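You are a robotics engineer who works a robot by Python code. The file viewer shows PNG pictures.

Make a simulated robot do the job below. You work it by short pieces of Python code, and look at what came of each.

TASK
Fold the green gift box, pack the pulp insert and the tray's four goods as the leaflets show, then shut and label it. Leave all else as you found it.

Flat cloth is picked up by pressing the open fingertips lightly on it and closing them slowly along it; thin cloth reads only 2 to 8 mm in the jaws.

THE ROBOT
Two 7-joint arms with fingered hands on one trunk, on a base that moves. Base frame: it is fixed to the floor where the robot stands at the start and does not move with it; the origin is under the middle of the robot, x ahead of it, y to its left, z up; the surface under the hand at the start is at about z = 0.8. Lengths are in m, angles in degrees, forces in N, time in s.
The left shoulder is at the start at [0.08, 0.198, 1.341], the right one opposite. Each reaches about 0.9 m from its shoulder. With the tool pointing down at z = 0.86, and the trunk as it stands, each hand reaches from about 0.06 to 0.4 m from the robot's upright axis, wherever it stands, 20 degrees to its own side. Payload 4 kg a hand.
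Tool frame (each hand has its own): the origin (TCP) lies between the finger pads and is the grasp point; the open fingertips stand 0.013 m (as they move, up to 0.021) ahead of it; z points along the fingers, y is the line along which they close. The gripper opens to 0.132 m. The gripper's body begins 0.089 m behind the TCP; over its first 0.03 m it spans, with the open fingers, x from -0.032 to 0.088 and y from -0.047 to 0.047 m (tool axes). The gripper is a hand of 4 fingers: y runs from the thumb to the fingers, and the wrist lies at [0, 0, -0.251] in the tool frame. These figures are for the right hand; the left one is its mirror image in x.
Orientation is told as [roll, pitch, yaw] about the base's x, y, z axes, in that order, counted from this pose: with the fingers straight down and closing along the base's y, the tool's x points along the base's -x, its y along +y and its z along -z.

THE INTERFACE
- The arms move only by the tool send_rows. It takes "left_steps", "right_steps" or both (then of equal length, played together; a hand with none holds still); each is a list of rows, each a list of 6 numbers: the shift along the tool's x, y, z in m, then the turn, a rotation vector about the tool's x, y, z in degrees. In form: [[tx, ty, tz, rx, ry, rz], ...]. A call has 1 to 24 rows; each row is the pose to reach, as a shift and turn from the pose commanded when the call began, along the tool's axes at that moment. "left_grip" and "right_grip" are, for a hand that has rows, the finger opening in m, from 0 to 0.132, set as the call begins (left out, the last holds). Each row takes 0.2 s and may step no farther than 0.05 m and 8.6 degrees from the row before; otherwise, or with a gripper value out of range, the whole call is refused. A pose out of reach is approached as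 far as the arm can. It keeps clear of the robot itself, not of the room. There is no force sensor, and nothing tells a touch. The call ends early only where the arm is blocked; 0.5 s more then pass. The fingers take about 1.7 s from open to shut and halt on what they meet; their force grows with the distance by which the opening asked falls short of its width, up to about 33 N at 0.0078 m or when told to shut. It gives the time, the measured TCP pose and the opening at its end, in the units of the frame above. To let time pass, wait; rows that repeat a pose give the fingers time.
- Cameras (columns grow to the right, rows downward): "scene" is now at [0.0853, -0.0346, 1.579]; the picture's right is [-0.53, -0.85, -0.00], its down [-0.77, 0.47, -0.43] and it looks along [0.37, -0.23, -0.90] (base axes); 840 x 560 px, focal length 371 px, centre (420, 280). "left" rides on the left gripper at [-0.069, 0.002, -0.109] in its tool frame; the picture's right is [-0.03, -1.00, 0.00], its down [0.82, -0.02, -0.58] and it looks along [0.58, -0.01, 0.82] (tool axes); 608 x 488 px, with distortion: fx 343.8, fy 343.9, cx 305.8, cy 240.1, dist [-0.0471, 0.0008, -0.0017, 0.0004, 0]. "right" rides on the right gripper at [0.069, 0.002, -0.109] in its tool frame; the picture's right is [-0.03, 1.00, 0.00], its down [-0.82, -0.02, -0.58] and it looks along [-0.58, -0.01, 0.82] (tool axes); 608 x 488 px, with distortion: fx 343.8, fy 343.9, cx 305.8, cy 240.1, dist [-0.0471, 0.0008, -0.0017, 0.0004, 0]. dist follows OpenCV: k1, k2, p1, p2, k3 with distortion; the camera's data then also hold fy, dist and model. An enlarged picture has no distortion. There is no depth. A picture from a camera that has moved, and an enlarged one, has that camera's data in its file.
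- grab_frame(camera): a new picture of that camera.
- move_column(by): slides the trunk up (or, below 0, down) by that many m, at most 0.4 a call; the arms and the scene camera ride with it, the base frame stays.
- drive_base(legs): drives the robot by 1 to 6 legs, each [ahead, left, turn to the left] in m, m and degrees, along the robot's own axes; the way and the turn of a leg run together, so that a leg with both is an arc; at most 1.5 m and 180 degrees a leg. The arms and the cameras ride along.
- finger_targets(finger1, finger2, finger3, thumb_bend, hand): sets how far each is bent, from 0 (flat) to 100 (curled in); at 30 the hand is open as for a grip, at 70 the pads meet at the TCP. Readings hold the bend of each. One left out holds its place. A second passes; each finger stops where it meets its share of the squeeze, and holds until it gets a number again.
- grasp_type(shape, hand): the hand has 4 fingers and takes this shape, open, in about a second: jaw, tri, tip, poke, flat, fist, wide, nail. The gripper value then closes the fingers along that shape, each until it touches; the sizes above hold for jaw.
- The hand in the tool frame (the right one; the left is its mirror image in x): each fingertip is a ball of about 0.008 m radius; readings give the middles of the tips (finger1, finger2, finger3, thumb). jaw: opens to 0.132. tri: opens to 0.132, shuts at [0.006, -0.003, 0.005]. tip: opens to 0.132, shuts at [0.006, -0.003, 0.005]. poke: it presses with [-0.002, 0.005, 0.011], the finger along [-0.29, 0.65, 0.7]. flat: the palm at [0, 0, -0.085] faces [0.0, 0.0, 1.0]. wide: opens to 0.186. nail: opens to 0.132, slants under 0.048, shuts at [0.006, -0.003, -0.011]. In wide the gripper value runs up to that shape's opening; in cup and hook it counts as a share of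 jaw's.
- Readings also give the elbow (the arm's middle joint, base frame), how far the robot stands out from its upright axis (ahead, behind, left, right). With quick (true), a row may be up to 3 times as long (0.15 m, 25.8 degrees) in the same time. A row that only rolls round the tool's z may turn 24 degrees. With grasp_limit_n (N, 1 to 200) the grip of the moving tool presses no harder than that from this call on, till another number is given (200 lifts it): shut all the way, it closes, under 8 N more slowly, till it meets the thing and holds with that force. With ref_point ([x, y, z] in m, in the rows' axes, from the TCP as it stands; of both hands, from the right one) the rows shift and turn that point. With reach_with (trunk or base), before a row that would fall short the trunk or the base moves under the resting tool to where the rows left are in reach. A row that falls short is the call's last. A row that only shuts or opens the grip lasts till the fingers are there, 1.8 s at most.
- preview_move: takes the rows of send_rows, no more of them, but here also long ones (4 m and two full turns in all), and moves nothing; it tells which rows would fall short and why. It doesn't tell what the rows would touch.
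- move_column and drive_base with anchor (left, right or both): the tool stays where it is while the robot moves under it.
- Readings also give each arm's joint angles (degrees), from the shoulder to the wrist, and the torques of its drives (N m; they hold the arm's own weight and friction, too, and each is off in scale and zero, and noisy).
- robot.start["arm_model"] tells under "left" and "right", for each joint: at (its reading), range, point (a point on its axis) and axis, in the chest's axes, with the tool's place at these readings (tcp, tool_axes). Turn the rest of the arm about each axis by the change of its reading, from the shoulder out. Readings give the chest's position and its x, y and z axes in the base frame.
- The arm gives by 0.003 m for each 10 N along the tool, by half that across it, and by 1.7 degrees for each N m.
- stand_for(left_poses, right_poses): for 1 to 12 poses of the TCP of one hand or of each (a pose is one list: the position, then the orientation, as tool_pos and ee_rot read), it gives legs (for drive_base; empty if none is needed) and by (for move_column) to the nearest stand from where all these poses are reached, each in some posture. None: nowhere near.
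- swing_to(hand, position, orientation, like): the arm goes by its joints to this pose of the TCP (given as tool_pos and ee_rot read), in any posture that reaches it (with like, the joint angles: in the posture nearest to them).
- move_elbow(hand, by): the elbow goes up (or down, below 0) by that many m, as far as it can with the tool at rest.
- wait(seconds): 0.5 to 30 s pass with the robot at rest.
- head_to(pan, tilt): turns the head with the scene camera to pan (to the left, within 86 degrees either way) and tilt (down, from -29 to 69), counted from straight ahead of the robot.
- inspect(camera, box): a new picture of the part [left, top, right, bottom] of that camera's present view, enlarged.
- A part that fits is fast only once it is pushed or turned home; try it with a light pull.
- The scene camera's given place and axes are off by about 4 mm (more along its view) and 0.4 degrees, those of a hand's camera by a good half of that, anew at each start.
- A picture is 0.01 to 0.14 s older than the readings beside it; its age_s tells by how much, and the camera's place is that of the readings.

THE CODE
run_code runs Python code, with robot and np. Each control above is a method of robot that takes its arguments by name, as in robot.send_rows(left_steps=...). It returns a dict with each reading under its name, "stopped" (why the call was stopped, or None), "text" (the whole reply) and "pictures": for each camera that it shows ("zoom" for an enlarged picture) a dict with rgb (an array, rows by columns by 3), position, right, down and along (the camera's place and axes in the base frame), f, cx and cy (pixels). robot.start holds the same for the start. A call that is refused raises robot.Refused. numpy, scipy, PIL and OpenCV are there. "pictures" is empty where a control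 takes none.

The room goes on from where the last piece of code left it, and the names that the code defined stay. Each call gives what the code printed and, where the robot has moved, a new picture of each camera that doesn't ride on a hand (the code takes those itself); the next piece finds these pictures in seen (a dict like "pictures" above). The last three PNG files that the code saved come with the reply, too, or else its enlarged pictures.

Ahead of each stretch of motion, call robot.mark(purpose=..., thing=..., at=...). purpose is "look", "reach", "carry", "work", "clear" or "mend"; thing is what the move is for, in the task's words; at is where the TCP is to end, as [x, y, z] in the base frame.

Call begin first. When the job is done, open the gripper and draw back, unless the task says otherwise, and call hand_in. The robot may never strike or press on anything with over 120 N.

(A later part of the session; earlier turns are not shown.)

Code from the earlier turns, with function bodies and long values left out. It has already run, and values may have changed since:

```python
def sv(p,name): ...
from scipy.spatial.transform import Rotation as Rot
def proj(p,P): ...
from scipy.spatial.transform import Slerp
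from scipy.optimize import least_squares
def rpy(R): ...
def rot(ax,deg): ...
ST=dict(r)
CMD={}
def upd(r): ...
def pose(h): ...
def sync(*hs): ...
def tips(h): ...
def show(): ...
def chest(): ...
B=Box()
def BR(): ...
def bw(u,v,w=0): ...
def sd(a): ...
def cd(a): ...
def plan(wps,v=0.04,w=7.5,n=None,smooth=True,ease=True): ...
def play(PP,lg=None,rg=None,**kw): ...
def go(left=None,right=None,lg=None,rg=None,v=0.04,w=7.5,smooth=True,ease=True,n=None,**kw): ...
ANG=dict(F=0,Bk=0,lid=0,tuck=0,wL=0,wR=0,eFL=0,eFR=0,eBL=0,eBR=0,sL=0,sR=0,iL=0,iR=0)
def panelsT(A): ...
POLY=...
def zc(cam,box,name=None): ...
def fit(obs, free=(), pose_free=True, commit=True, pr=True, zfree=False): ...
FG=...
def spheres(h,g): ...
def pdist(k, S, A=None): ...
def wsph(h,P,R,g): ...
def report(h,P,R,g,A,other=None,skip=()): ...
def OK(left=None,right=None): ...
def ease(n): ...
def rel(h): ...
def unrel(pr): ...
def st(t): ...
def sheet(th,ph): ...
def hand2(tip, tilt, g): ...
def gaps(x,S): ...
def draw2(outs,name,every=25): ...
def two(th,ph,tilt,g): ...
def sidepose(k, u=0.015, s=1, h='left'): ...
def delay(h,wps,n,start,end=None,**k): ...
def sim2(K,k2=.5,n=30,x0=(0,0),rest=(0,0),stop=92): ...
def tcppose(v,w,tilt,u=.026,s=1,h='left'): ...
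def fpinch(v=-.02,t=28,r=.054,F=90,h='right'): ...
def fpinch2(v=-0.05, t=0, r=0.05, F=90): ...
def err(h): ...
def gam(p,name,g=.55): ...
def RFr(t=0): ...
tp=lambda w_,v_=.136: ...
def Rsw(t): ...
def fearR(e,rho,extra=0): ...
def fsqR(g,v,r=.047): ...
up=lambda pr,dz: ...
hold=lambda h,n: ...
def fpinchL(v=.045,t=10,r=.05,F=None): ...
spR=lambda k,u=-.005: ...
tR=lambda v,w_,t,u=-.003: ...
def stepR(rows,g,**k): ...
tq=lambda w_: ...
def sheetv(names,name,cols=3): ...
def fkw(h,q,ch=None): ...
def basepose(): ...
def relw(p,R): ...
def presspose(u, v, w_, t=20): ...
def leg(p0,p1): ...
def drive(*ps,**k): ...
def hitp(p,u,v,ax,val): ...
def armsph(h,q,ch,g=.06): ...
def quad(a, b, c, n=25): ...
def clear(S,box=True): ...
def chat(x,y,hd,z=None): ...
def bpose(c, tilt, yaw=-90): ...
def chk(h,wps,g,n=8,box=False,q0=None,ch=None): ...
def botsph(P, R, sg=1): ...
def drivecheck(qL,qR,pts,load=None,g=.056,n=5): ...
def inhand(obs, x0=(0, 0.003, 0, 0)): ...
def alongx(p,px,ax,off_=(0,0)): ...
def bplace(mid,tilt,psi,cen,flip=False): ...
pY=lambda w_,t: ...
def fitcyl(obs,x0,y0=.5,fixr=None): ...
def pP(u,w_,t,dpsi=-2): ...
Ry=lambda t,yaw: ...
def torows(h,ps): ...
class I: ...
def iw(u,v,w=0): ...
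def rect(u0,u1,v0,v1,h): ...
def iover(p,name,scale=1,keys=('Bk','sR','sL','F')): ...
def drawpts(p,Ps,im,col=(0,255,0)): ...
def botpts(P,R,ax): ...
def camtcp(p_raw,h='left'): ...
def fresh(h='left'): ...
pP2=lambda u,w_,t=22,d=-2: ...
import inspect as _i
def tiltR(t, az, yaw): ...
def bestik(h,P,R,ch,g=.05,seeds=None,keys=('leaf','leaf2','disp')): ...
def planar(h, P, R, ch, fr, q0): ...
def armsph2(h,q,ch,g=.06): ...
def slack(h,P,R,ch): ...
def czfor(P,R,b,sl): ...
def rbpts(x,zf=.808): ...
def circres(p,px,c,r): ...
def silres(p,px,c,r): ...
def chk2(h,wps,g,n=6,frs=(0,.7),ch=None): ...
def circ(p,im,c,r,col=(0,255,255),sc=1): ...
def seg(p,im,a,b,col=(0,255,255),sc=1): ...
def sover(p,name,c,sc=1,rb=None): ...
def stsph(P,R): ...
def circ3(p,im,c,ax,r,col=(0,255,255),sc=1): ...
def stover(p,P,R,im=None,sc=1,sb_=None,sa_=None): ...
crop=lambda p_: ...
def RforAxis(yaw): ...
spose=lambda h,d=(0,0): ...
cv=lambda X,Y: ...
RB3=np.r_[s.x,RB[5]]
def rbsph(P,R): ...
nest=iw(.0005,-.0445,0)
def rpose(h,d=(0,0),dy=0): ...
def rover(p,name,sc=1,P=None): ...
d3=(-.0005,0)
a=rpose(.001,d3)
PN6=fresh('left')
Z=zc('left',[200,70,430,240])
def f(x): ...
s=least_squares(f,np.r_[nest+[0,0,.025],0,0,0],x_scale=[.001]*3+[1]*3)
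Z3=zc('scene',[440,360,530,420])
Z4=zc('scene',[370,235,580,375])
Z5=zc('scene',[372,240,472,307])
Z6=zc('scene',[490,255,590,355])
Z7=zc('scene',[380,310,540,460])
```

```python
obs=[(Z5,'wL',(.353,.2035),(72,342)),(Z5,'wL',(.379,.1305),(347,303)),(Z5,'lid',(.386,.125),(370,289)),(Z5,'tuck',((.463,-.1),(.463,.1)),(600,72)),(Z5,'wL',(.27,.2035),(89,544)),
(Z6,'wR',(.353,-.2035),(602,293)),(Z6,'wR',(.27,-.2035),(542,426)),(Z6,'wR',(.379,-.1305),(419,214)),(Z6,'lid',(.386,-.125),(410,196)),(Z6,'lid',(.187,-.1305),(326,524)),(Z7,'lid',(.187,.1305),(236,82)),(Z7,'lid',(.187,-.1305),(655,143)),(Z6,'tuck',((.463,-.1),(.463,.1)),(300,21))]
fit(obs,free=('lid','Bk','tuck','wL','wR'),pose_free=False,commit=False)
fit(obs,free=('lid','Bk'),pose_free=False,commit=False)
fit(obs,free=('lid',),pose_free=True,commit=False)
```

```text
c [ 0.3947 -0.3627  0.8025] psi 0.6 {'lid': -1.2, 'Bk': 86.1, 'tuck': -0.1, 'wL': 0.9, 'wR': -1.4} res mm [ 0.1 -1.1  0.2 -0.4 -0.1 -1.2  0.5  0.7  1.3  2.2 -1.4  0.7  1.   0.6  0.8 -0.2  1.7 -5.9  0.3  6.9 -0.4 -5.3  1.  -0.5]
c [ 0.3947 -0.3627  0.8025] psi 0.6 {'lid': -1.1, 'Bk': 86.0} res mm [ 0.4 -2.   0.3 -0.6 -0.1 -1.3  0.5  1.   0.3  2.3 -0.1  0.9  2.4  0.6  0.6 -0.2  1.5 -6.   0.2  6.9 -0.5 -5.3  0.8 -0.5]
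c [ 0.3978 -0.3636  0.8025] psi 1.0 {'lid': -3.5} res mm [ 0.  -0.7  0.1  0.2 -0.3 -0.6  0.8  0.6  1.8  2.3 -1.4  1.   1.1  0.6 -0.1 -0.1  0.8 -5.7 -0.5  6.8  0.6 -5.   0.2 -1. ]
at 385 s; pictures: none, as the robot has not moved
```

```python
ANG['Bk']=86.0;ANG['lid']=-1.1
def lidF(A=None):
    T=panelsT({**ANG,**(A or {})})['lid'];return bw(*(T@np.array([.186,0,0,1]))[:3]),BR()@T[:3,:3]   # origin, axes (s,v,n)
def tipy(g): return float(np.interp(g,sorted(FG),[FG[k][0][0] for k in sorted(FG)]))
def wingR(h,p,yw=0):
    sg=1 if h=='left' else -1;o,M=lidF();S_,V_,N_=M.T
    z=-sg*V_*cd(p)-S_*sd(p);y=-N_;x=np.cross(y,z);R=np.c_[x,y,z]
    return Rot.from_rotvec(np.radians(yw)*sg*S_).as_matrix()@R
def wpose(h,a,n,g,s=.143,p=25,yw=0):
    # upper front fingertip centre at a (out from the wing crease), n (ahead of the lid), s (up the lid)
    sg=1 if h=='left' else -1;o,M=lidF();R=wingR(h,p,yw)
    X=o+M@np.array([s,sg*(.1305+a),n]);return X-R@np.array([-sg*.018,-tipy(g),.005]),R
def minang(k,S,A,lo=0,hi=178):
    # largest angle at which the flap still overlaps the hand (it is pushed beyond that)
    ths=np.arange(lo,hi,1.);d=np.array([pdist(k,S,{**A,k:t})[0].min() for t in ths]);i=np.where(d>0)[0];return ths[i[0]] if len(i) else None
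GW=.056
SW=[(.052,-.026),(.048,0),(.040,.028),(.026,.048),(.006,.056),(-.018,.053),(-.047,.046)]
for h,k in(('right','wR'),('left','wL')):
    print(h,rpy(wingR(h,25)));th=0
    for a,n in SW:
        P,R=wpose(h,a,n,GW);S=wsph(h,P,R,GW);th=minang(k,S,{},th);d,X=pdist(k,S,{k:th});i=d.argmin()
        print(a,n,'th',th,'at s,d',(X[i,0]-.186).round(3),(abs(X[i,1])-.1305).round(3),report(h,P,R,GW,{k:th},skip=(k,)),clear(S,False))
    for g,n in[(.04,.038),(.025,.030)]:
        P,R=wpose(h,-.047,n,g);S=wsph(h,P,R,g);th=minang(k,S,{},th);print('sq',g,th,P.round(4),report(h,P,R,g,{k:th},skip=(k,)))
```

```text
right [ -11.9244   64.5179 -100.226 ]
0.052 -0.026 th 0.0 at s,d 0.156 0.08 {} {'leaf': 0.477, 'leaf2': 0.333, 'disp': 0.757}
0.048 0 th 18.0 at s,d 0.153 0.068 {} {'leaf': 0.476, 'leaf2': 0.346, 'disp': 0.753}
0.04 0.028 th 18.0 at s,d 0.114 0.069 {} {'leaf': 0.473, 'leaf2': 0.359, 'disp': 0.746}
0.026 0.048 th 18.0 at s,d 0.143 0.019 {} {'leaf': 0.464, 'leaf2': 0.364, 'disp': 0.731}
0.006 0.056 th 18.0 at s,d 0.143 0.002 {'lid': (0.003, (0.329, -0.137), 0)} {'leaf': 0.447, 'leaf2': 0.358, 'disp': 0.712}
-0.018 0.053 th 18.0 at s,d 0.171 0.09 {'lid': (0.005, (0.296, -0.128), 22)} {'leaf': 0.423, 'leaf2': 0.342, 'disp': 0.688}
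-0.047 0.046 th 144.0 at s,d 0.143 0.066 {'lid': (0.012, (0.329, -0.083), 0)} {'leaf': 0.394, 'leaf2': 0.32, 'disp': 0.66}
sq 0.04 150.0 [ 0.5018 -0.4572  1.0148] {'lid': (0.003, (0.296, -0.099), 22)}
sq 0.025 157.0 [ 0.502  -0.4572  1.0147] {'lid': (-0.005, (0.329, -0.084), 0)}
left [-11.9244 -64.5179 -78.6399]
0.052 -0.026 th 0.0 at s,d 0.156 0.08 {} {'leaf': 0.045, 'leaf2': 0.191, 'disp': 0.219}
0.048 0 th 18.0 at s,d 0.153 0.068 {} {'leaf': 0.068, 'leaf2': 0.216, 'disp': 0.218}
0.04 0.028 th 18.0 at s,d 0.114 0.069 {} {'leaf': 0.094, 'leaf2': 0.242, 'disp': 0.222}
0.026 0.048 th 18.0 at s,d 0.143 0.019 {} {'leaf': 0.117, 'leaf2': 0.261, 'disp': 0.232}
0.006 0.056 th 18.0 at s,d 0.143 0.002 {'lid': (0.003, (0.329, 0.136), 22)} {'leaf': 0.128, 'leaf2': 0.269, 'disp': 0.246}
-0.018 0.053 th 18.0 at s,d 0.171 0.09 {'lid': (0.005, (0.296, 0.128), 0)} {'leaf': 0.132, 'leaf2': 0.265, 'disp': 0.262}
-0.047 0.046 th 144.0 at s,d 0.143 0.066 {'lid': (0.012, (0.296, 0.099), 0)} {'leaf': 0.133, 'leaf2': 0.259, 'disp': 0.283}
sq 0.04 150.0 [ 0.5    -0.266   1.0148] {'lid': (0.003, (0.296, 0.099), 0)}
sq 0.025 157.0 [ 0.5002 -0.266   1.0147] {'lid': (-0.005, (0.297, 0.099), 0)}
at 385 s; pictures: none, as the robot has not moved
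```

```python
FG[0.0]=[(.008,.0045),(.022,-.017),(.038,-.047),(.036,-.092)];FG[.05]=[(.033,.005),(.042,-.018),(.049,-.048),(.036,-.092)]
def frontidx(h,g): S=spheres(h,g);return np.array([i for i in range(44) if S[i,1]<0]),np.array([i for i in range(len(S)) if not(i<44 and S[i,1]<0)])
def pushang(k,S,A,hi=178):
    ths=np.arange(0,hi,1.);d=np.array([pdist(k,S,{**A,k:t})[0].min() for t in ths]);i=np.where(d<0)[0];return ths[i[-1]]+1 if len(i) else 0
GW=.064
for h,k in(('right','wR'),):
    for a,n,g in [(*x,GW) for x in SW]+[(-.047,.038,.04),(-.047,.030,.025)]:
        P,R=wpose(h,a,n,g);S=wsph(h,P,R,g);fi,oi=frontidx(h,g);th=pushang(k,S[fi],{});d,X=pdist(k,S[fi],{k:th});i=d.argmin()
        print(a,n,g,'th',th,'at s,d',(X[i,0]-.186).round(3),(abs(X[i,1])-.1305).round(3),'others vs wing',pdist(k,S[oi],{k:th})[0].min().round(3),report(h,P,R,g,{k:th},skip=(k,)))
def tuckpose(phi,e,n,g,tilt,v=0.0,yaw=-90):
    # front fingertip centre at e (beyond the tuck crease, along the lid) and n (ahead of the lid); tilt>0 leans the wrist toward the robot
    o,M=lidF({'lid':phi});R=rot('z',B.psi)@Ry(tilt,yaw);X=o+M@np.array([.2+e,v,n]);f=-1 if (R[:,1]@BR()[:,0])*cd(tilt)>0 else 1
    return X-R@np.array([0,f*tipy(g),.005]),R
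b0=ST['robot x, y, heading']
for cz in(1.28,1.31,1.34):
    ch=chat(*b0,cz);print('chest',cz)
    for nm,h,pr,q0 in[('L0','left',wpose('left',.052,-.026,GW),[20,30,40,30,80,-90,60]),('L1','left',wpose('left',-.047,.03,.025),[20,30,40,30,80,-90,60]),('R0','right',wpose('right',.052,-.026,GW),[20,30,40,30,80,-90,60]),('R1','right',wpose('right',-.047,.03,.025),[20,30,40,30,80,-90,60]),
        ('T0','right',tuckpose(-1,.055,-.022,.04,15),[-20,30,40,30,30,-130,60]),('T1','right',tuckpose(-1,-.004,.056,.07,5),[-20,30,40,30,30,-130,60]),('T2','right',tuckpose(78,-.004,.056,.1,17,.01),[-20,-30,80,60,30,-130,60])]:
        q,e=planar(h,*pr,ch,1.6,np.array(q0,float));print(nm,q.round(0),'e%.4f'%e,'sl %.3f'%slack(h,*pr,ch),clear(armsph2(h,q,ch,.06),False))
```

```text
0.052 -0.026 0.064 th 0 at s,d 0.156 0.08 others vs wing 0.067 {}
0.048 0 0.064 th 17.0 at s,d 0.153 0.068 others vs wing 0.065 {}
0.04 0.028 0.064 th 48.0 at s,d 0.143 0.048 others vs wing 0.055 {}
0.026 0.048 0.064 th 73.0 at s,d 0.143 0.054 others vs wing 0.031 {}
0.006 0.056 0.064 th 95.0 at s,d 0.143 0.056 others vs wing 0.014 {}
-0.018 0.053 0.064 th 119.0 at s,d 0.143 0.056 others vs wing 0.017 {}
-0.047 0.046 0.064 th 144.0 at s,d 0.143 0.066 others vs wing 0.029 {}
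-0.047 0.038 0.04 th 150.0 at s,d 0.143 0.06 others vs wing 0.018 {'lid': (0.007, (0.296, -0.099), 22)}
-0.047 0.03 0.025 th 157.0 at s,d 0.143 0.055 others vs wing 0.012 {'lid': (0.0, (0.296, -0.099), 22)}
chest 1.28
L0 [  21.   73.   -4.   11.  108. -131.   34.] e0.0094 sl -0.013 {'leaf': 0.048, 'leaf2': 0.192, 'disp': 0.222}
L1 [  14.   21.   49.   31.  120. -138.   62.] e0.0000 sl 0.085 {'leaf': 0.131, 'leaf2': 0.255, 'disp': 0.283}
R0 [  20.   74.   -6.   13.  108. -131.   35.] e0.0184 sl -0.025 {'leaf': 0.474, 'leaf2': 0.332, 'disp': 0.751}
R1 [  13.   25.   45.   28.  120. -140.   61.] e0.0000 sl 0.075 {'leaf': 0.392, 'leaf2': 0.316, 'disp': 0.66}
T0 [ -21.   52.   46.   29.   55. -148.   77.] e0.0000 sl 0.075 {'leaf': 0.299, 'leaf2': 0.272, 'disp': 0.595}
T1 [ -22.   37.   62.   23.   71. -163.   93.] e0.0012 sl 0.104 {'leaf': 0.309, 'leaf2': 0.305, 'disp': 0.572}
T2 [ -35.  -35.   90.   56.   31. -118.   71.] e0.0000 sl 0.262 {'leaf': 0.326, 'leaf2': 0.373, 'disp': 0.488}
chest 1.31
L0 [  21.   71.   -5.   12.  105. -128.   30.] e0.0149 sl -0.021 {'leaf': 0.053, 'leaf2': 0.197, 'disp': 0.225}
L1 [  14.   21.   46.   29.  116. -135.   55.] e0.0000 sl 0.076 {'leaf': 0.131, 'leaf2': 0.255, 'disp': 0.283}
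R0 [  20.   72.   -7.   14.  105. -128.   30.] e0.0239 sl -0.033 {'leaf': 0.474, 'leaf2': 0.334, 'disp': 0.749}
R1 [  13.   26.   43.   27.  117. -136.   54.] e0.0000 sl 0.066 {'leaf': 0.392, 'leaf2': 0.316, 'disp': 0.66}
T0 [ -21.   47.   48.   30.   51. -143.   74.] e0.0000 sl 0.080 {'leaf': 0.299, 'leaf2': 0.272, 'disp': 0.595}
T1 [ -22.   34.   57.   31.   71. -163.   93.] e0.0004 sl 0.107 {'leaf': 0.309, 'leaf2': 0.306, 'disp': 0.573}
T2 [ -35.  -36.   87.   55.   27. -112.   69.] e0.0000 sl 0.250 {'leaf': 0.326, 'leaf2': 0.373, 'disp': 0.488}
chest 1.34
L0 [  21.   69.   -7.   14.  103. -125.   26.] e0.0213 sl -0.030 {'leaf': 0.058, 'leaf2': 0.202, 'disp': 0.228}
L1 [  14.   22.   43.   27.  113. -132.   49.] e0.0000 sl 0.065 {'leaf': 0.131, 'leaf2': 0.255, 'disp': 0.283}
R0 [  20.   70.   -8.   15.  102. -124.   26.] e0.0304 sl -0.042 {'leaf': 0.473, 'leaf2': 0.336, 'disp': 0.747}
R1 [  13.   27.   39.   24.  113. -133.   48.] e0.0000 sl 0.055 {'leaf': 0.392, 'leaf2': 0.316, 'disp': 0.66}
T0 [ -21.   43.   49.   30.   48. -138.   70.] e0.0000 sl 0.084 {'leaf': 0.299, 'leaf2': 0.272, 'disp': 0.595}
T1 [ -22.   31.   55.   35.   65. -156.   87.] e0.0000 sl 0.108 {'leaf': 0.309, 'leaf2': 0.306, 'disp': 0.573}
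T2 [ -35.  -36.   84.   53.   24. -106.   67.] e0.0000 sl 0.237 {'leaf': 0.326, 'leaf2': 0.373, 'disp': 0.488}
at 385 s; pictures: none, as the robot has not moved
```

```python
def wingR(h,p,yw=0):
    # yw>0 brings the wrist toward the robot
    sg=1 if h=='left' else -1;o,M=lidF();S_,V_,N_=M.T
    z=-sg*V_*cd(p)-S_*sd(p);y=-N_;x=np.cross(y,z);R=np.c_[x,y,z]
    Rr=Rot.from_rotvec(np.radians(yw)*sg*S_).as_matrix()@R
    assert yw==0 or (Rr[:,2]@N_)*yw<0
    return Rr
cz=1.355;ch=chat(*b0,cz)
def seq(h,items,q0,ch,fr=1.6):
    q=np.array(q0,float)
    for nm,pr,g,A in items:
        q,e=planar(h,*pr,ch,fr,q);print(nm,pr[0].round(3),q.round(0),'e%.4f'%e,'sl %.3f'%slack(h,*pr,ch),clear(armsph2(h,q,ch,g),False),report(h,*pr,g,A))
    return q
GW=.064
SWP=[(.052,-.028,38,12),(.048,0,37,10),(.040,.028,35,6),(.026,.048,33,3),(.006,.056,31,1),(-.018,.053,29,0),(-.047,.046,27,0)]
for h,k in(('right','wR'),('left','wL')):
    items=[('off',wpose(h,.095,-.03,GW,p=38,yw=12),GW,{})]
    for a,n,p,yw in SWP:
        pr=wpose(h,a,n,GW,p=p,yw=yw);S=wsph(h,*pr,GW);fi,oi=frontidx(h,GW);th=pushang(k,S[fi],{});items.append(('th%d'%th,pr,GW,{k:th}))
    items.append(('sq',wpose(h,-.047,.03,.025,p=27),.025,{k:157}))
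    seq(h,items,[20,30,40,30,80,-90,60],ch)
PIN=wpose('left',.012,.0068,0,p=35,yw=0)
seq('left',[('pin',PIN,.03,{})],[20,30,40,30,80,-90,60],ch)
```

```text
off [ 0.582 -0.609  1.011] [  23.   70.   -1.    8.   86. -114.   24.] e0.0053 sl -0.005 {'leaf': 0.528, 'leaf2': 0.374, 'disp': 0.798} {}
th0 [ 0.579 -0.566  1.011] [  19.   55.   17.   11.   89. -117.   32.] e0.0000 sl 0.012 {'leaf': 0.488, 'leaf2': 0.339, 'disp': 0.757} {'wR': (0.001, (0.353, -0.21), 16)}
th21 [ 0.552 -0.561  1.013] [  20.   42.   29.   18.   96. -126.   41.] e0.0000 sl 0.031 {'leaf': 0.489, 'leaf2': 0.35, 'disp': 0.753} {'wR': (0.001, (0.348, -0.201), 15)}
th48 [ 0.525 -0.55   1.015] [  20.   35.   34.   21.  103. -134.   45.] e0.0000 sl 0.043 {'leaf': 0.48, 'leaf2': 0.358, 'disp': 0.746} {'wR': (0.0, (0.329, -0.179), 11)}
th73 [ 0.506 -0.534  1.016] [  19.   30.   38.   24.  108. -138.   49.] e0.0000 sl 0.052 {'leaf': 0.466, 'leaf2': 0.359, 'disp': 0.733} {'wR': (0.001, (0.329, -0.185), 11)}
th95 [ 0.498 -0.512  1.016] [  18.   28.   39.   24.  111. -139.   49.] e0.0000 sl 0.055 {'leaf': 0.445, 'leaf2': 0.35, 'disp': 0.713} {'wR': (0.001, (0.329, -0.187), 11)}
th119 [ 0.501 -0.487  1.016] [  15.   28.   38.   24.  111. -136.   47.] e0.0000 sl 0.052 {'leaf': 0.42, 'leaf2': 0.333, 'disp': 0.688} {'wR': (0.0, (0.329, -0.186), 11)}
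th144 [ 0.508 -0.458  1.015] [  13.   29.   37.   23.  109. -131.   44.] e0.0000 sl 0.050 {'leaf': 0.391, 'leaf2': 0.312, 'disp': 0.66} {'wR': (0.0, (0.329, -0.196), 11)}
sq [ 0.505 -0.458  1.015] [  13.   27.   38.   24.  110. -131.   45.] e0.0000 sl 0.053 {'leaf': 0.397, 'leaf2': 0.331, 'disp': 0.66} {'lid': (0.0, (0.297, -0.1), 22), 'wR': (0.0, (0.329, -0.186), 11)}
off [ 0.577 -0.112  1.011] [  24.   59.   13.    8.   88. -117.   29.] e0.0000 sl 0.007 {'leaf': 0.03, 'leaf2': 0.195, 'disp': 0.243} {}
th0 [ 0.575 -0.155  1.011] [  20.   45.   26.   16.   91. -120.   38.] e0.0000 sl 0.024 {'leaf': 0.047, 'leaf2': 0.197, 'disp': 0.27} {'wL': (0.001, (0.353, 0.21), 38)}
th21 [ 0.548 -0.161  1.013] [  21.   35.   35.   22.   97. -127.   44.] e0.0000 sl 0.043 {'leaf': 0.07, 'leaf2': 0.221, 'disp': 0.268} {'wL': (0.001, (0.348, 0.201), 37)}
th48 [ 0.522 -0.172  1.015] [  21.   29.   39.   24.  104. -134.   48.] e0.0000 sl 0.054 {'leaf': 0.094, 'leaf2': 0.244, 'disp': 0.264} {'wL': (0.0, (0.329, 0.179), 33)}
th73 [ 0.503 -0.189  1.016] [  20.   25.   42.   26.  109. -138.   51.] e0.0000 sl 0.064 {'leaf': 0.116, 'leaf2': 0.26, 'disp': 0.265} {'wL': (0.001, (0.329, 0.185), 33)}
th95 [ 0.496 -0.211  1.016] [  18.   23.   43.   27.  111. -138.   51.] e0.0000 sl 0.067 {'leaf': 0.131, 'leaf2': 0.264, 'disp': 0.27} {'wL': (0.001, (0.329, 0.187), 33)}
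th119 [ 0.499 -0.236  1.016] [  16.   23.   42.   26.  111. -135.   49.] e0.0000 sl 0.063 {'leaf': 0.131, 'leaf2': 0.259, 'disp': 0.278} {'wL': (0.0, (0.329, 0.186), 33)}
th144 [ 0.506 -0.265  1.015] [  13.   24.   41.   26.  109. -130.   46.] e0.0000 sl 0.060 {'leaf': 0.131, 'leaf2': 0.252, 'disp': 0.29} {'wL': (0.0, (0.329, 0.196), 33)}
sq [ 0.503 -0.265  1.015] [  13.   23.   42.   26.  110. -130.   47.] e0.0000 sl 0.063 {'leaf': 0.134, 'leaf2': 0.263, 'disp': 0.29} {'lid': (0.0, (0.329, 0.084), 22), 'wL': (0.0, (0.329, 0.186), 33)}
pin [ 0.513 -0.205  1.016] [  17.   30.   38.   24.  106. -137.   49.] e0.0000 sl 0.052 {'leaf': 0.116, 'leaf2': 0.255, 'disp': 0.283} {}
at 385 s; pictures: none, as the robot has not moved
```

```python
DZ=.07
LO=wpose('left',.10,.0068+.016,.032,p=35,yw=2);RO=wpose('right',.098,-.028,.05,p=41,yw=12)
LOu=up(LO,DZ);RO_u=up(RO,DZ)
def slerpR(Ra,Rb,t): return Slerp([0,1],Rot.from_matrix([Ra,Rb]))(t).as_matrix()
Ra=CMD['left'][1];lw=[(np.array([.395,-.30,1.0]),slerpR(Ra,LO[1],.25)),(np.array([.42,-.14,1.075]),slerpR(Ra,LO[1],.72)),LOu]
Rb=CMD['right'][1];rw=[(np.array([.32,-.92,1.07]),slerpR(Rb,RO[1],.45)),(np.array([.52,-.70,1.08]),slerpR(Rb,RO[1],.88)),RO_u]
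chk('left',lw,.05,n=8,box=True);chk('right',rw,.05,n=8,box=True)
print(OK(left=lw,right=rw))
```

```text
0.0000 [ 0.399 -0.405  0.921] [ -28.    0.   58.   35.   39. -112.  -24.] {'leaf': 0.339, 'leaf2': 0.355, 'disp': 0.504, 'box': 0.057}
0.0000 [ 0.396 -0.36   0.958] [ -20.   -6.   69.   34.   51. -122.  -16.] {'leaf': 0.313, 'leaf2': 0.367, 'disp': 0.493, 'box': 0.056}
0.0000 [ 0.395 -0.316  0.99 ] [ -12.   -9.   78.   30.   61. -129.   -9.] {'leaf': 0.293, 'leaf2': 0.372, 'disp': 0.47, 'box': 0.052}
0.0000 [ 0.396 -0.269  1.017] [  -2.   -9.   85.   22.   72. -136.   -2.] {'leaf': 0.263, 'leaf2': 0.373, 'disp': 0.429, 'box': 0.055}
0.0000 [ 0.401 -0.216  1.042] [   8.   -4.   88.   11.   81. -142.    6.] {'leaf': 0.236, 'leaf2': 0.373, 'disp': 0.387, 'box': 0.05}
0.0000 [ 0.409 -0.169  1.062] [  16.    5.   85.    3.   92. -148.   16.] {'leaf': 0.222, 'leaf2': 0.367, 'disp': 0.355, 'box': 0.049}
0.0000 [ 0.42  -0.14   1.075] [  22.   12.   77.    3.  103. -154.   30.] {'leaf': 0.2, 'leaf2': 0.359, 'disp': 0.326, 'box': 0.05}
0.0000 [ 0.455 -0.123  1.083] [  26.   24.   62.    3.  106. -151.   37.] {'leaf': 0.167, 'leaf2': 0.33, 'disp': 0.303, 'box': 0.039}
0.0000 [ 0.512 -0.116  1.086] [  26.   42.   38.    5.  103. -139.   39.] {'leaf': 0.12, 'leaf2': 0.283, 'disp': 0.286, 'box': 0.049}
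0.0000 [ 0.02  -1.065  1.068] [ 88. -26.  90.  45.  35. -99.  20.] {'leaf': 0.754, 'leaf2': 0.834, 'disp': 0.784, 'box': 0.395}
0.0000 [ 0.111 -1.034  1.068] [  78.  -23.   93.   39.   41. -107.   27.] {'leaf': 0.766, 'leaf2': 0.845, 'disp': 0.795, 'box': 0.398}
0.0000 [ 0.196 -0.996  1.068] [  68.  -16.   93.   32.   48. -115.   33.] {'leaf': 0.776, 'leaf2': 0.848, 'disp': 0.809, 'box': 0.398}
0.0000 [ 0.275 -0.951  1.069] [  60.   -8.   90.   23.   55. -120.   38.] {'leaf': 0.783, 'leaf2': 0.826, 'disp': 0.825, 'box': 0.395}
0.0000 [ 0.346 -0.9    1.071] [  52.    2.   83.   18.   64. -125.   42.] {'leaf': 0.786, 'leaf2': 0.751, 'disp': 0.839, 'box': 0.34}
0.0000 [ 0.41  -0.839  1.073] [  45.   12.   75.   13.   72. -128.   44.] {'leaf': 0.781, 'leaf2': 0.673, 'disp': 0.85, 'box': 0.26}
0.0000 [ 0.47  -0.768  1.077] [  38.   23.   63.   10.   80. -129.   44.] {'leaf': 0.704, 'leaf2': 0.585, 'disp': 0.858, 'box': 0.179}
0.0000 [ 0.524 -0.694  1.08 ] [  30.   38.   45.    8.   85. -126.   40.] {'leaf': 0.625, 'leaf2': 0.492, 'disp': 0.866, 'box': 0.101}
0.0000 [ 0.573 -0.612  1.082] [  22.   59.   15.   10.   88. -121.   33.] {'leaf': 0.541, 'leaf2': 0.398, 'disp': 0.817, 'box': 0.044}
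every row is in reach
True
at 385 s; pictures: scene
```

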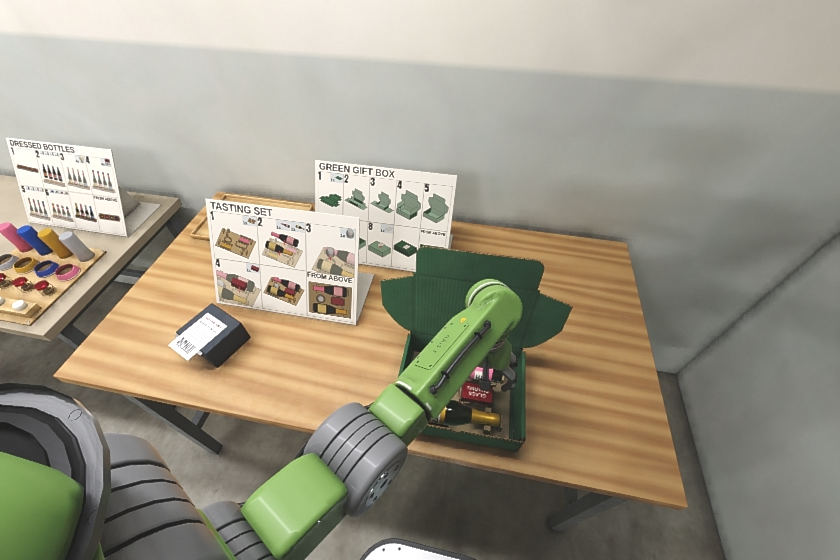

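```python
lw=[(np.array([.40,-.30,.99]),slerpR(Ra,LO[1],.25)),(np.array([.44,-.14,1.05]),slerpR(Ra,LO[1],.75)),LOu]
chk('left',lw,.05,n=6,box=True)
if OK(left=lw,right=rw):
    robot.mark(purpose='reach',thing='lid wings of the green gift box',at=list(map(float,LO[0])))
    r=go(left=lw,right=rw,lg=.032,rg=.05,v=.045,w=7.5)
    if not r['stopped']:
        r=upd(robot.move_column(by=-DZ));sync()
    show()
    PL=fresh('left');PRr=fresh('right');iover(PL,'a.png',keys=('wL','lid','tuck','Bk'));iover(PRr,'b.png',keys=('wR','lid','tuck','Bk'))
    ZB8=zc('scene',[370,270,590,470]);iover(ZB8,'c.png',keys=None)
```

```text
0.0000 [ 0.399 -0.405  0.921] [ -28.    0.   58.   35.   39. -112.  -24.] {'leaf': 0.339, 'leaf2': 0.355, 'disp': 0.504, 'box': 0.057}
0.0000 [ 0.4   -0.345  0.964] [ -17.   -6.   71.   32.   54. -123.  -15.] {'leaf': 0.301, 'leaf2': 0.366, 'disp': 0.489, 'box': 0.05}
0.0000 [ 0.4   -0.286  0.996] [  -6.   -7.   79.   25.   66. -132.   -6.] {'leaf': 0.267, 'leaf2': 0.363, 'disp': 0.44, 'box': 0.045}
0.0000 [ 0.409 -0.221  1.018] [   7.   -1.   81.   14.   79. -138.    3.] {'leaf': 0.219, 'leaf2': 0.355, 'disp': 0.382, 'box': 0.039}
0.0000 [ 0.426 -0.163  1.037] [  18.   12.   74.    3.   89. -142.   13.] {'leaf': 0.19, 'leaf2': 0.339, 'disp': 0.33, 'box': 0.023}
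0.0000 [ 0.453 -0.131  1.059] [  24.   23.   61.    3.  100. -146.   28.] {'leaf': 0.159, 'leaf2': 0.322, 'disp': 0.296, 'box': 0.029}
0.0000 [ 0.512 -0.116  1.086] [  26.   42.   38.    3.  102. -137.   37.] {'leaf': 0.12, 'leaf2': 0.283, 'disp': 0.286, 'box': 0.049}
every row is in reach
left [ 0.5103 -0.1171  1.0167] [-9.1, -54.9, -79.8] grip 0.0319 err [0. 0. 0.] q [26.6, 38.3, 35.0, 15.6, 109.0, -144.1, 46.3]
right [ 0.5726 -0.6129  1.0133] [-7.6, 47.4, -107.2] grip 0.0499 err [0. 0. 0.] q [22.4, 58.2, 18.9, 5.5, 86.3, -119.2, 30.8]
base [-0.0934, -0.359, -0.6] chest [-0.0898, -0.3578, 1.3494] stopped None t 390.8
at 391 s; pictures: scene, a.png, b.png, c.png
```

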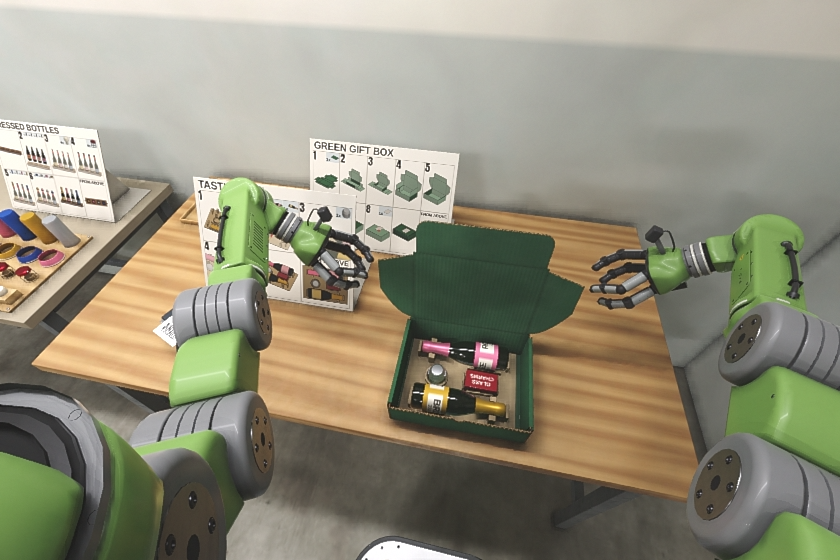

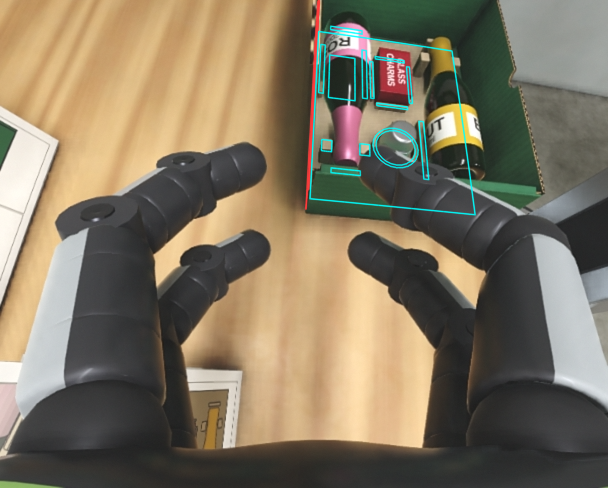

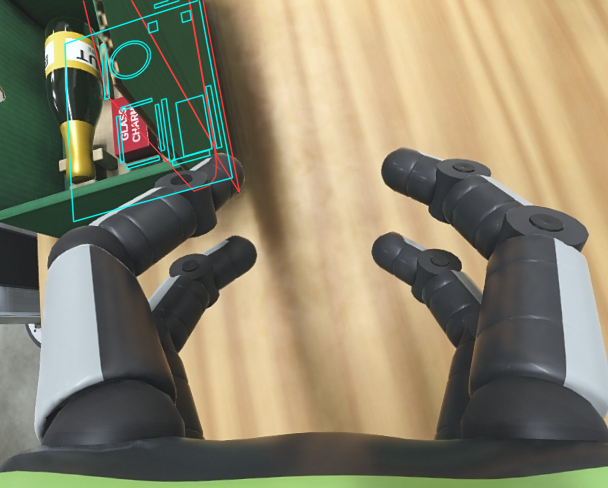

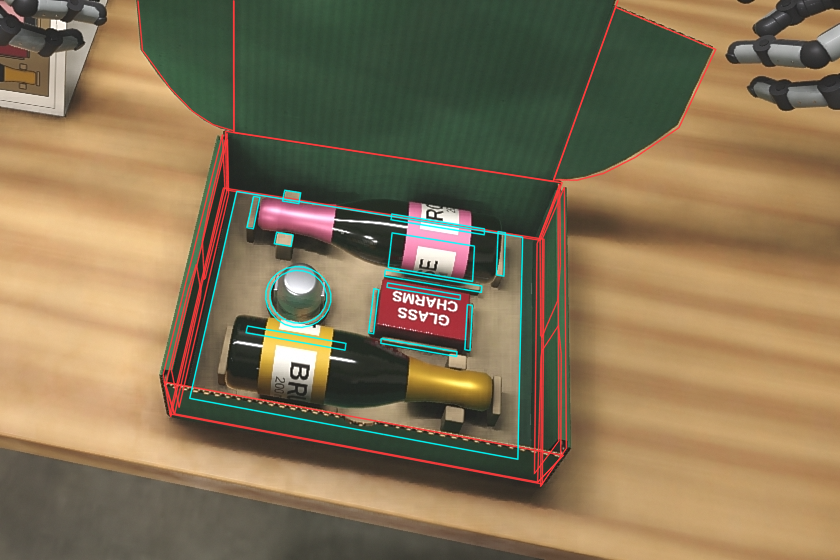

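```python
PIN=wpose('left',.012,.0068,0,p=35,yw=0)
R0_=wpose('right',.052,-.028,.05,p=39,yw=12)
robot.mark(purpose='reach',thing='lid wings of the green gift box',at=list(map(float,PIN[0])))
r=go(left=[PIN],right=[R0_],lg=.032,rg=.05,v=.025);show()
ZB9=zc('scene',[340,210,620,397]);iover(ZB9,'c.png',keys=('wL','wR','lid','tuck'))
PL=fresh('left');iover(PL,'a.png',keys=('wL','lid','tuck','Bk'))
o,M=lidF();print(((tips('left')-o)@M).round(4))
```

```text
left [ 0.5144 -0.2039  1.016 ] [-8.8, -54.2, -82.2] grip 0.0319 err [0.0015 0.0007 0.0001] q [18.0, 28.1, 44.4, 20.9, 107.0, -138.8, 50.0]
right [ 0.5737 -0.5653  1.0119] [-7.8, 49.6, -107.3] grip 0.0499 err [ 0.0014 -0.0001 -0.    ] q [18.8, 45.2, 29.6, 13.9, 91.5, -122.0, 39.5]
base [-0.0934, -0.359, -0.6] chest [-0.0893, -0.3577, 1.3451] stopped None t 392.8
[[ 0.142   0.1438 -0.0261]
 [ 0.1122  0.1651 -0.026 ]
 [ 0.1127  0.1651  0.0226]
 [ 0.1423  0.1431  0.0222]]
at 393 s; pictures: scene, c.png, a.png
```

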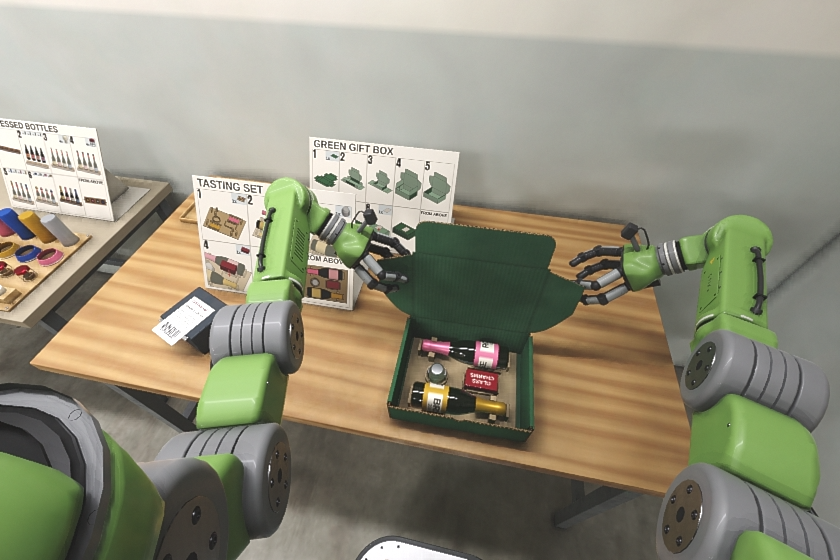

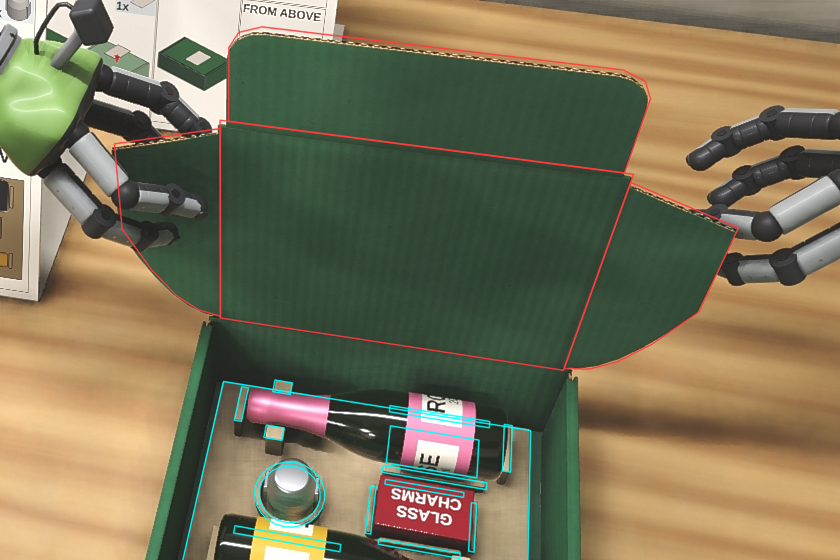

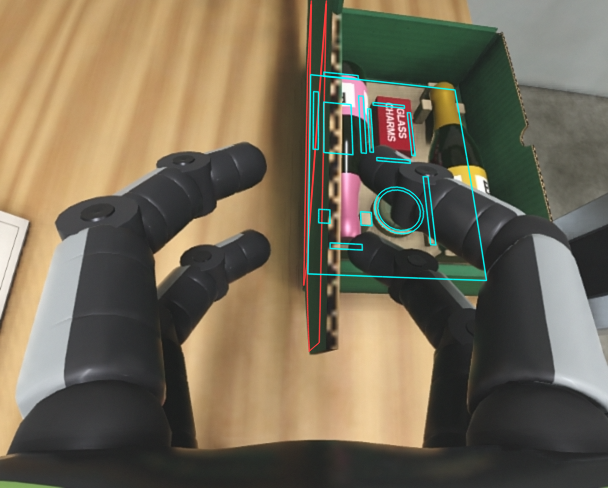

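```python
robot.mark(purpose='work',thing='lid wings of the green gift box',at=list(map(float,wpose('right',-.047,.03,.025,p=27)[0])))
r=play(dict(left=hold('left',3)),0.0,grasp_limit_n=15)
ws=[wpose('right',a,n,GW,p=p,yw=yw) for a,n,p,yw in SWP[1:5]]
ps=plan([CMD['right']]+ws,v=.012,w=3)
print(len(ps))
r=play(dict(left=hold('left',len(ps)),right=ps),0.0,GW);show()
Z=zc('scene',[340,210,620,450]);iover(Z,'c.png',keys=None)
PRr=fresh('right');sv(PRr,'a.png')
```

```text
10
left [ 0.5139 -0.2043  1.0164] [-8.3, -54.2, -83.0] grip 0.0 err [0.001  0.0003 0.0005] q [17.9, 28.0, 44.8, 20.8, 107.3, -139.2, 50.1]
right [ 0.4986 -0.5123  1.0156] [-9.8, 58.8, -98.5] grip 0.0622 err [ 0.0001  0.0001 -0.0009] q [17.3, 25.8, 50.4, 13.0, 109.2, -137.1, 45.8]
base [-0.0934, -0.3591, -0.6] chest [-0.0888, -0.359, 1.3421] stopped None t 397.2
at 397 s; pictures: scene, c.png, a.png
```

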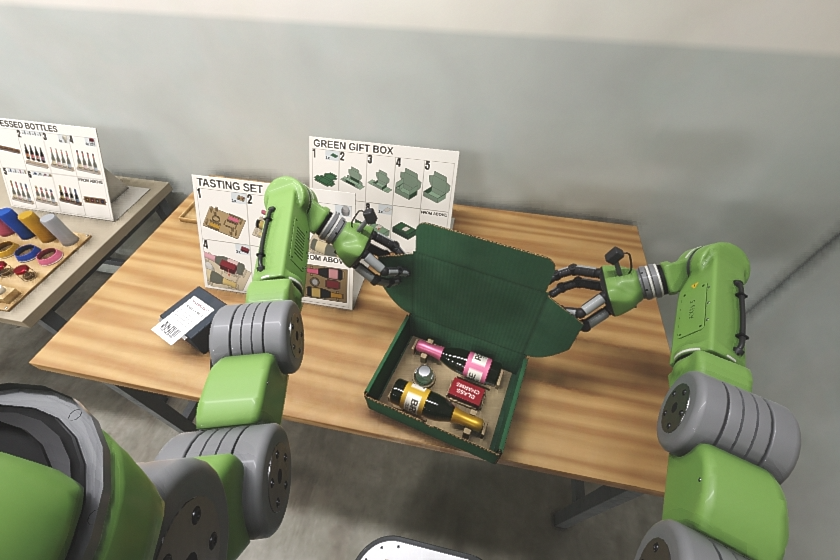

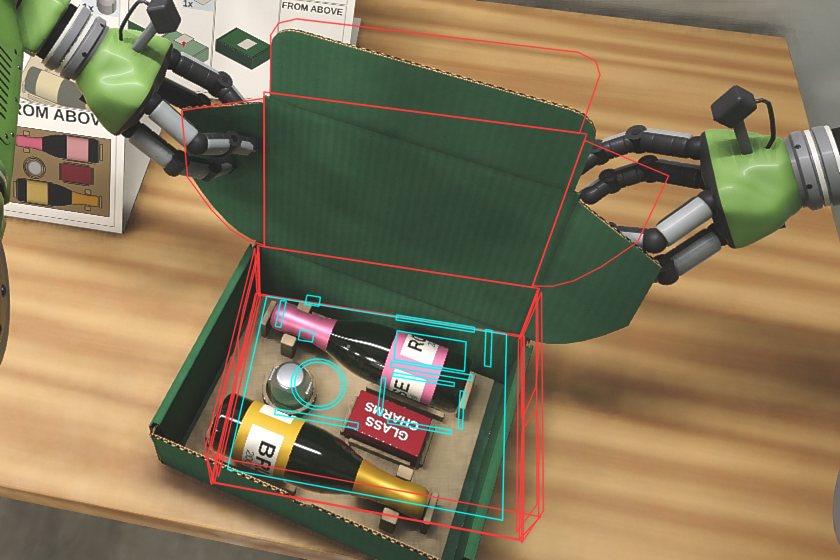

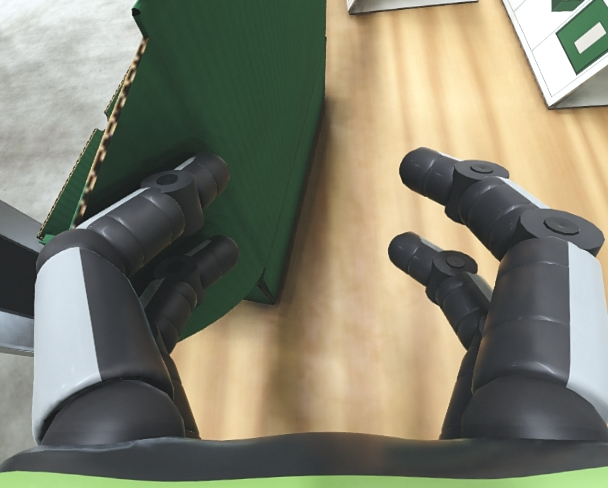

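```python
Za=zc('scene',[355,300,545,480]);gam(Za,'a.png',.7)
Zb=zc('scene',[480,235,630,365]);gam(Zb,'b.png',.7)
Zc=zc('scene',[345,210,495,340]);gam(Zc,'c.png',.7)
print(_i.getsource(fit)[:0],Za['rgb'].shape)
```

```text
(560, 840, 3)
at 397 s; pictures: a.png, b.png, c.png
```

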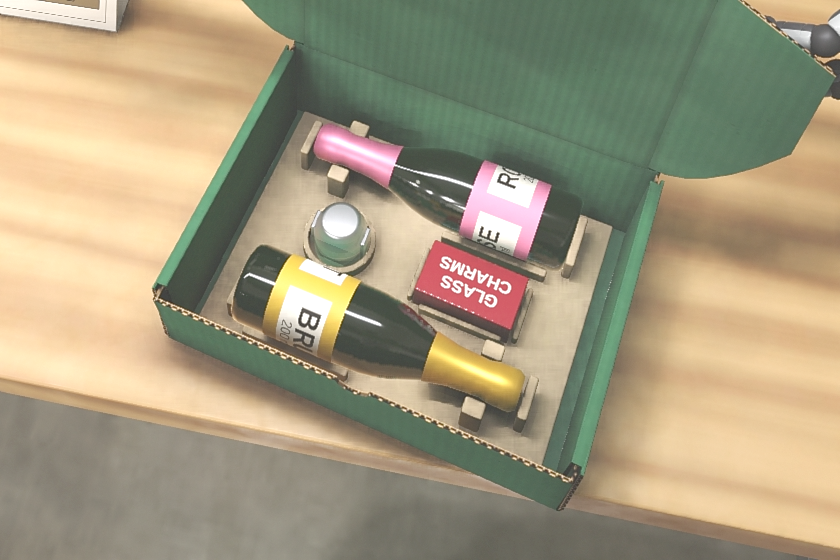

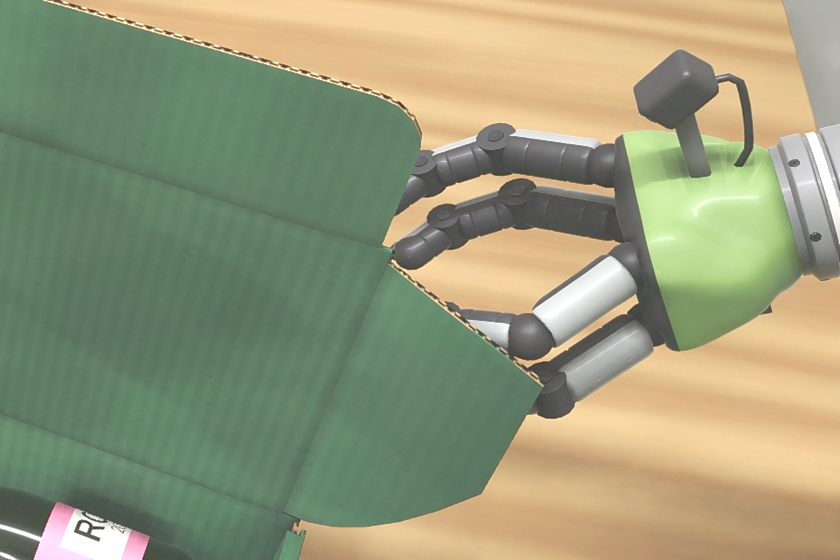

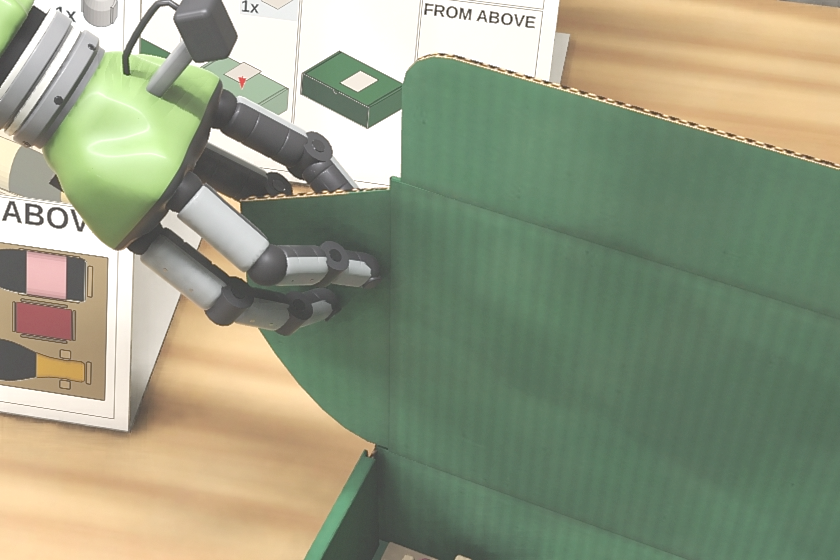

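```python
B0=(B.c.copy(),B.psi,dict(ANG));print(POLY['F'],POLY['Bk'])
B.psi=-13;B.c=B.c+[-.03,.02,0]
obs=[(Za,'F',(-.185,.137),(157,297)),(Za,'F',(-.185,-.137),(574,481)),(Za,'F',(-.102,-.137,-.0025),(561,508)),(Za,'lid',(.187,.137),(293,42)),(Za,'lid',(.187,-.137),(659,175)),
(Zb,'wR',(.353,-.2035),(541,388)),(Zb,'wR',(.27,-.2035),(481,494)),(Zb,'wR',(.379,-.1305),(391,264)),(Zb,'lid',(.386,-.125),(384,248)),
(Zc,'wL',(.353,.2035),(242,205)),(Zc,'wL',(.379,.1305),(389,192)),(Zc,'lid',(.386,.125),(401,182)),(Zc,'tuck',((.463,-.1),(.463,.1)),(640,114)),(Zb,'tuck',((.463,-.1),(.463,.1)),(200,48))]
fit(obs,free=('lid','Bk','F','wL','wR','tuck'))
o,M=lidF();print(((tips('left')-o)@M).round(4));print(((tips('right')-o)@M).round(4));print(bw(-.102,-.14,0),bw(-.102,.14,0))
print(ST['left_joint torques'],ST['right_joint torques'])
```

```text
[(-0.102, -0.1375), (-0.102, 0.1375), (-0.185, 0.1375), (-0.185, -0.1375)] [(0.102, -0.1375), (0.102, 0.1375), (0.186, 0.1375), (0.186, -0.1375)]
c [ 0.3723 -0.3351  0.8025] psi -12.2 {'lid': -1.6, 'Bk': 88.5, 'F': 83.7, 'wL': 9.3, 'wR': 11.7, 'tuck': 1.3} res mm [ 0.2  1.2  0.9 -0.7 -2.7 -0.7  1.6  1.2  0.6 -1.1  2.3 -0.8  0.4  2.1  0.  -0.3 -0.6  0.  -2.  -0.9 -0.2 -0.8 -0.6  0.1  0.3 -0.3]
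[[ 0.1434  0.146  -0.0092]
 [ 0.1134  0.165  -0.0064]
 [ 0.1138  0.1629  0.0063]
 [ 0.143   0.1425  0.0029]]
[[ 0.1457 -0.1245 -0.086 ]
 [ 0.114  -0.1435 -0.0889]
 [ 0.1168 -0.1595 -0.0095]
 [ 0.1493 -0.1413 -0.0092]]
[ 0.243  -0.4503  0.8025] [ 0.3023 -0.1767  0.8025]
[1.32, 25.83, 12.8, 7.18, 0.88, 1.22, 0.32] [-1.59, 16.97, 12.97, 4.56, 1.13, 0.33, -0.12]
at 397 s; pictures: none, as the robot has not moved
```

```python
class BoxAt:
    def __init__(s,c,psi,**A): s.n=(np.array(c,float),psi,A)
    def __enter__(s): s.o=(B.c.copy(),B.psi,dict(ANG));B.c=s.n[0].copy();B.psi=s.n[1];ANG.update(s.n[2])
    def __exit__(s,*a): B.c,B.psi=s.o[0],s.o[1];ANG.clear();ANG.update(s.o[2])
def panelW(k,A=None):
    T=panelsT({**ANG,**(A or {})})[k];return bw(*T[:3,3]),BR()@T[:3,:3]
def relto(k,pr,A=None): o,M=panelW(k,A);return M.T@(pr[0]-o),M.T@pr[1]
def fromrel(k,rel,A=None): o,M=panelW(k,A);return o+M@rel[0],M@rel[1]
cN=np.array([.405,-.361,.8025]);ch=chest();print(ch[0])
with BoxAt(cN,0,lid=-1,Bk=88,wL=0,wR=0):
    relL=relto('wL',wpose('left',.012,.0068,0,p=35));relR=relto('wR',wpose('right',.012,.0068,0,p=35))
    qL=np.array(ST['left_joint angles'],float);qq=np.array(ST['right_joint angles'],float)
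    for th in(0,25,50,75,90,103):
        A={'wL':th,'wR':th};pl=fromrel('wL',relL,A);pr=fromrel('wR',relR,A)
        qL,e=planar('left',*pl,ch,1.8,qL);qq,e2=planar('right',*pr,ch,1.8,qq)
        SL=armsph2('left',qL,ch,0);SR=armsph2('right',qq,ch,0)
        print(th,pl[0].round(3),qL.round(0),'%.4f'%e,qq.round(0),'%.4f'%e2,'arms',(np.linalg.norm(SL[:,None,:3]-SR[None,:,:3],axis=2)-SL[:,None,3]-SR[None,:,3]).min().round(3),report('left',*pl,0,A,skip=('wL',)))
print(relL[0],relto('wL',pose('left'))[0],np.degrees(Rot.from_matrix(relL[1]@relto('wL',pose('left'))[1].T).as_rotvec()))
```

```text
[-0.0888 -0.359   1.3421]
0 [ 0.517 -0.204  1.016] [  18.   28.   43.   24.  107. -138.   49.] 0.0000 [  17.   31.   40.   22.  107. -138.   48.] 0.0000 arms 0.245 {'lid': (0.005, (0.329, 0.143), 22)}
25 [ 0.506 -0.206  1.017] [  19.   -5.   69.   39.   91. -114.   54.] 0.0000 [  18.   -3.   68.   38.   92. -115.   54.] 0.0000 arms 0.238 {'lid': (0.005, (0.329, 0.145), 22)}
50 [ 0.497 -0.213  1.017] [ 13. -36.  89.  50.  67. -85.  61.] 0.0000 [ 12. -33.  88.  49.  68. -86.  61.] 0.0000 arms 0.202 {'lid': (0.005, (0.329, 0.133), 33)}
75 [ 0.491 -0.223  1.018] [ -1. -53.  94.  62.  30. -62.  90.] 0.0004 [ -2. -51.  94.  60.  31. -62.  89.] 0.0004 arms 0.192 {'lid': (0.005, (0.329, 0.126), 33)}
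90 [ 0.49  -0.23   1.018] [-12. -53.  94.  62.   4. -62. 123.] 0.0004 [-13. -52.  94.  61.   5. -61. 121.] 0.0004 arms 0.151 {'lid': (0.003, (0.329, 0.123), 33)}
103 [ 0.491 -0.236  1.018] [-21. -47.  94.  56. -12. -71. 149.] 0.0002 [-21. -46.  94.  55. -11. -70. 148.] 0.0001 arms 0.049 {'lid': (0.001, (0.329, 0.12), 33)}
[ 0.3171  0.1569 -0.0012] [ 0.3171  0.1576 -0.0047] [-3.1631 -1.7892 -0.2098]
at 397 s; pictures: none, as the robot has not moved
```

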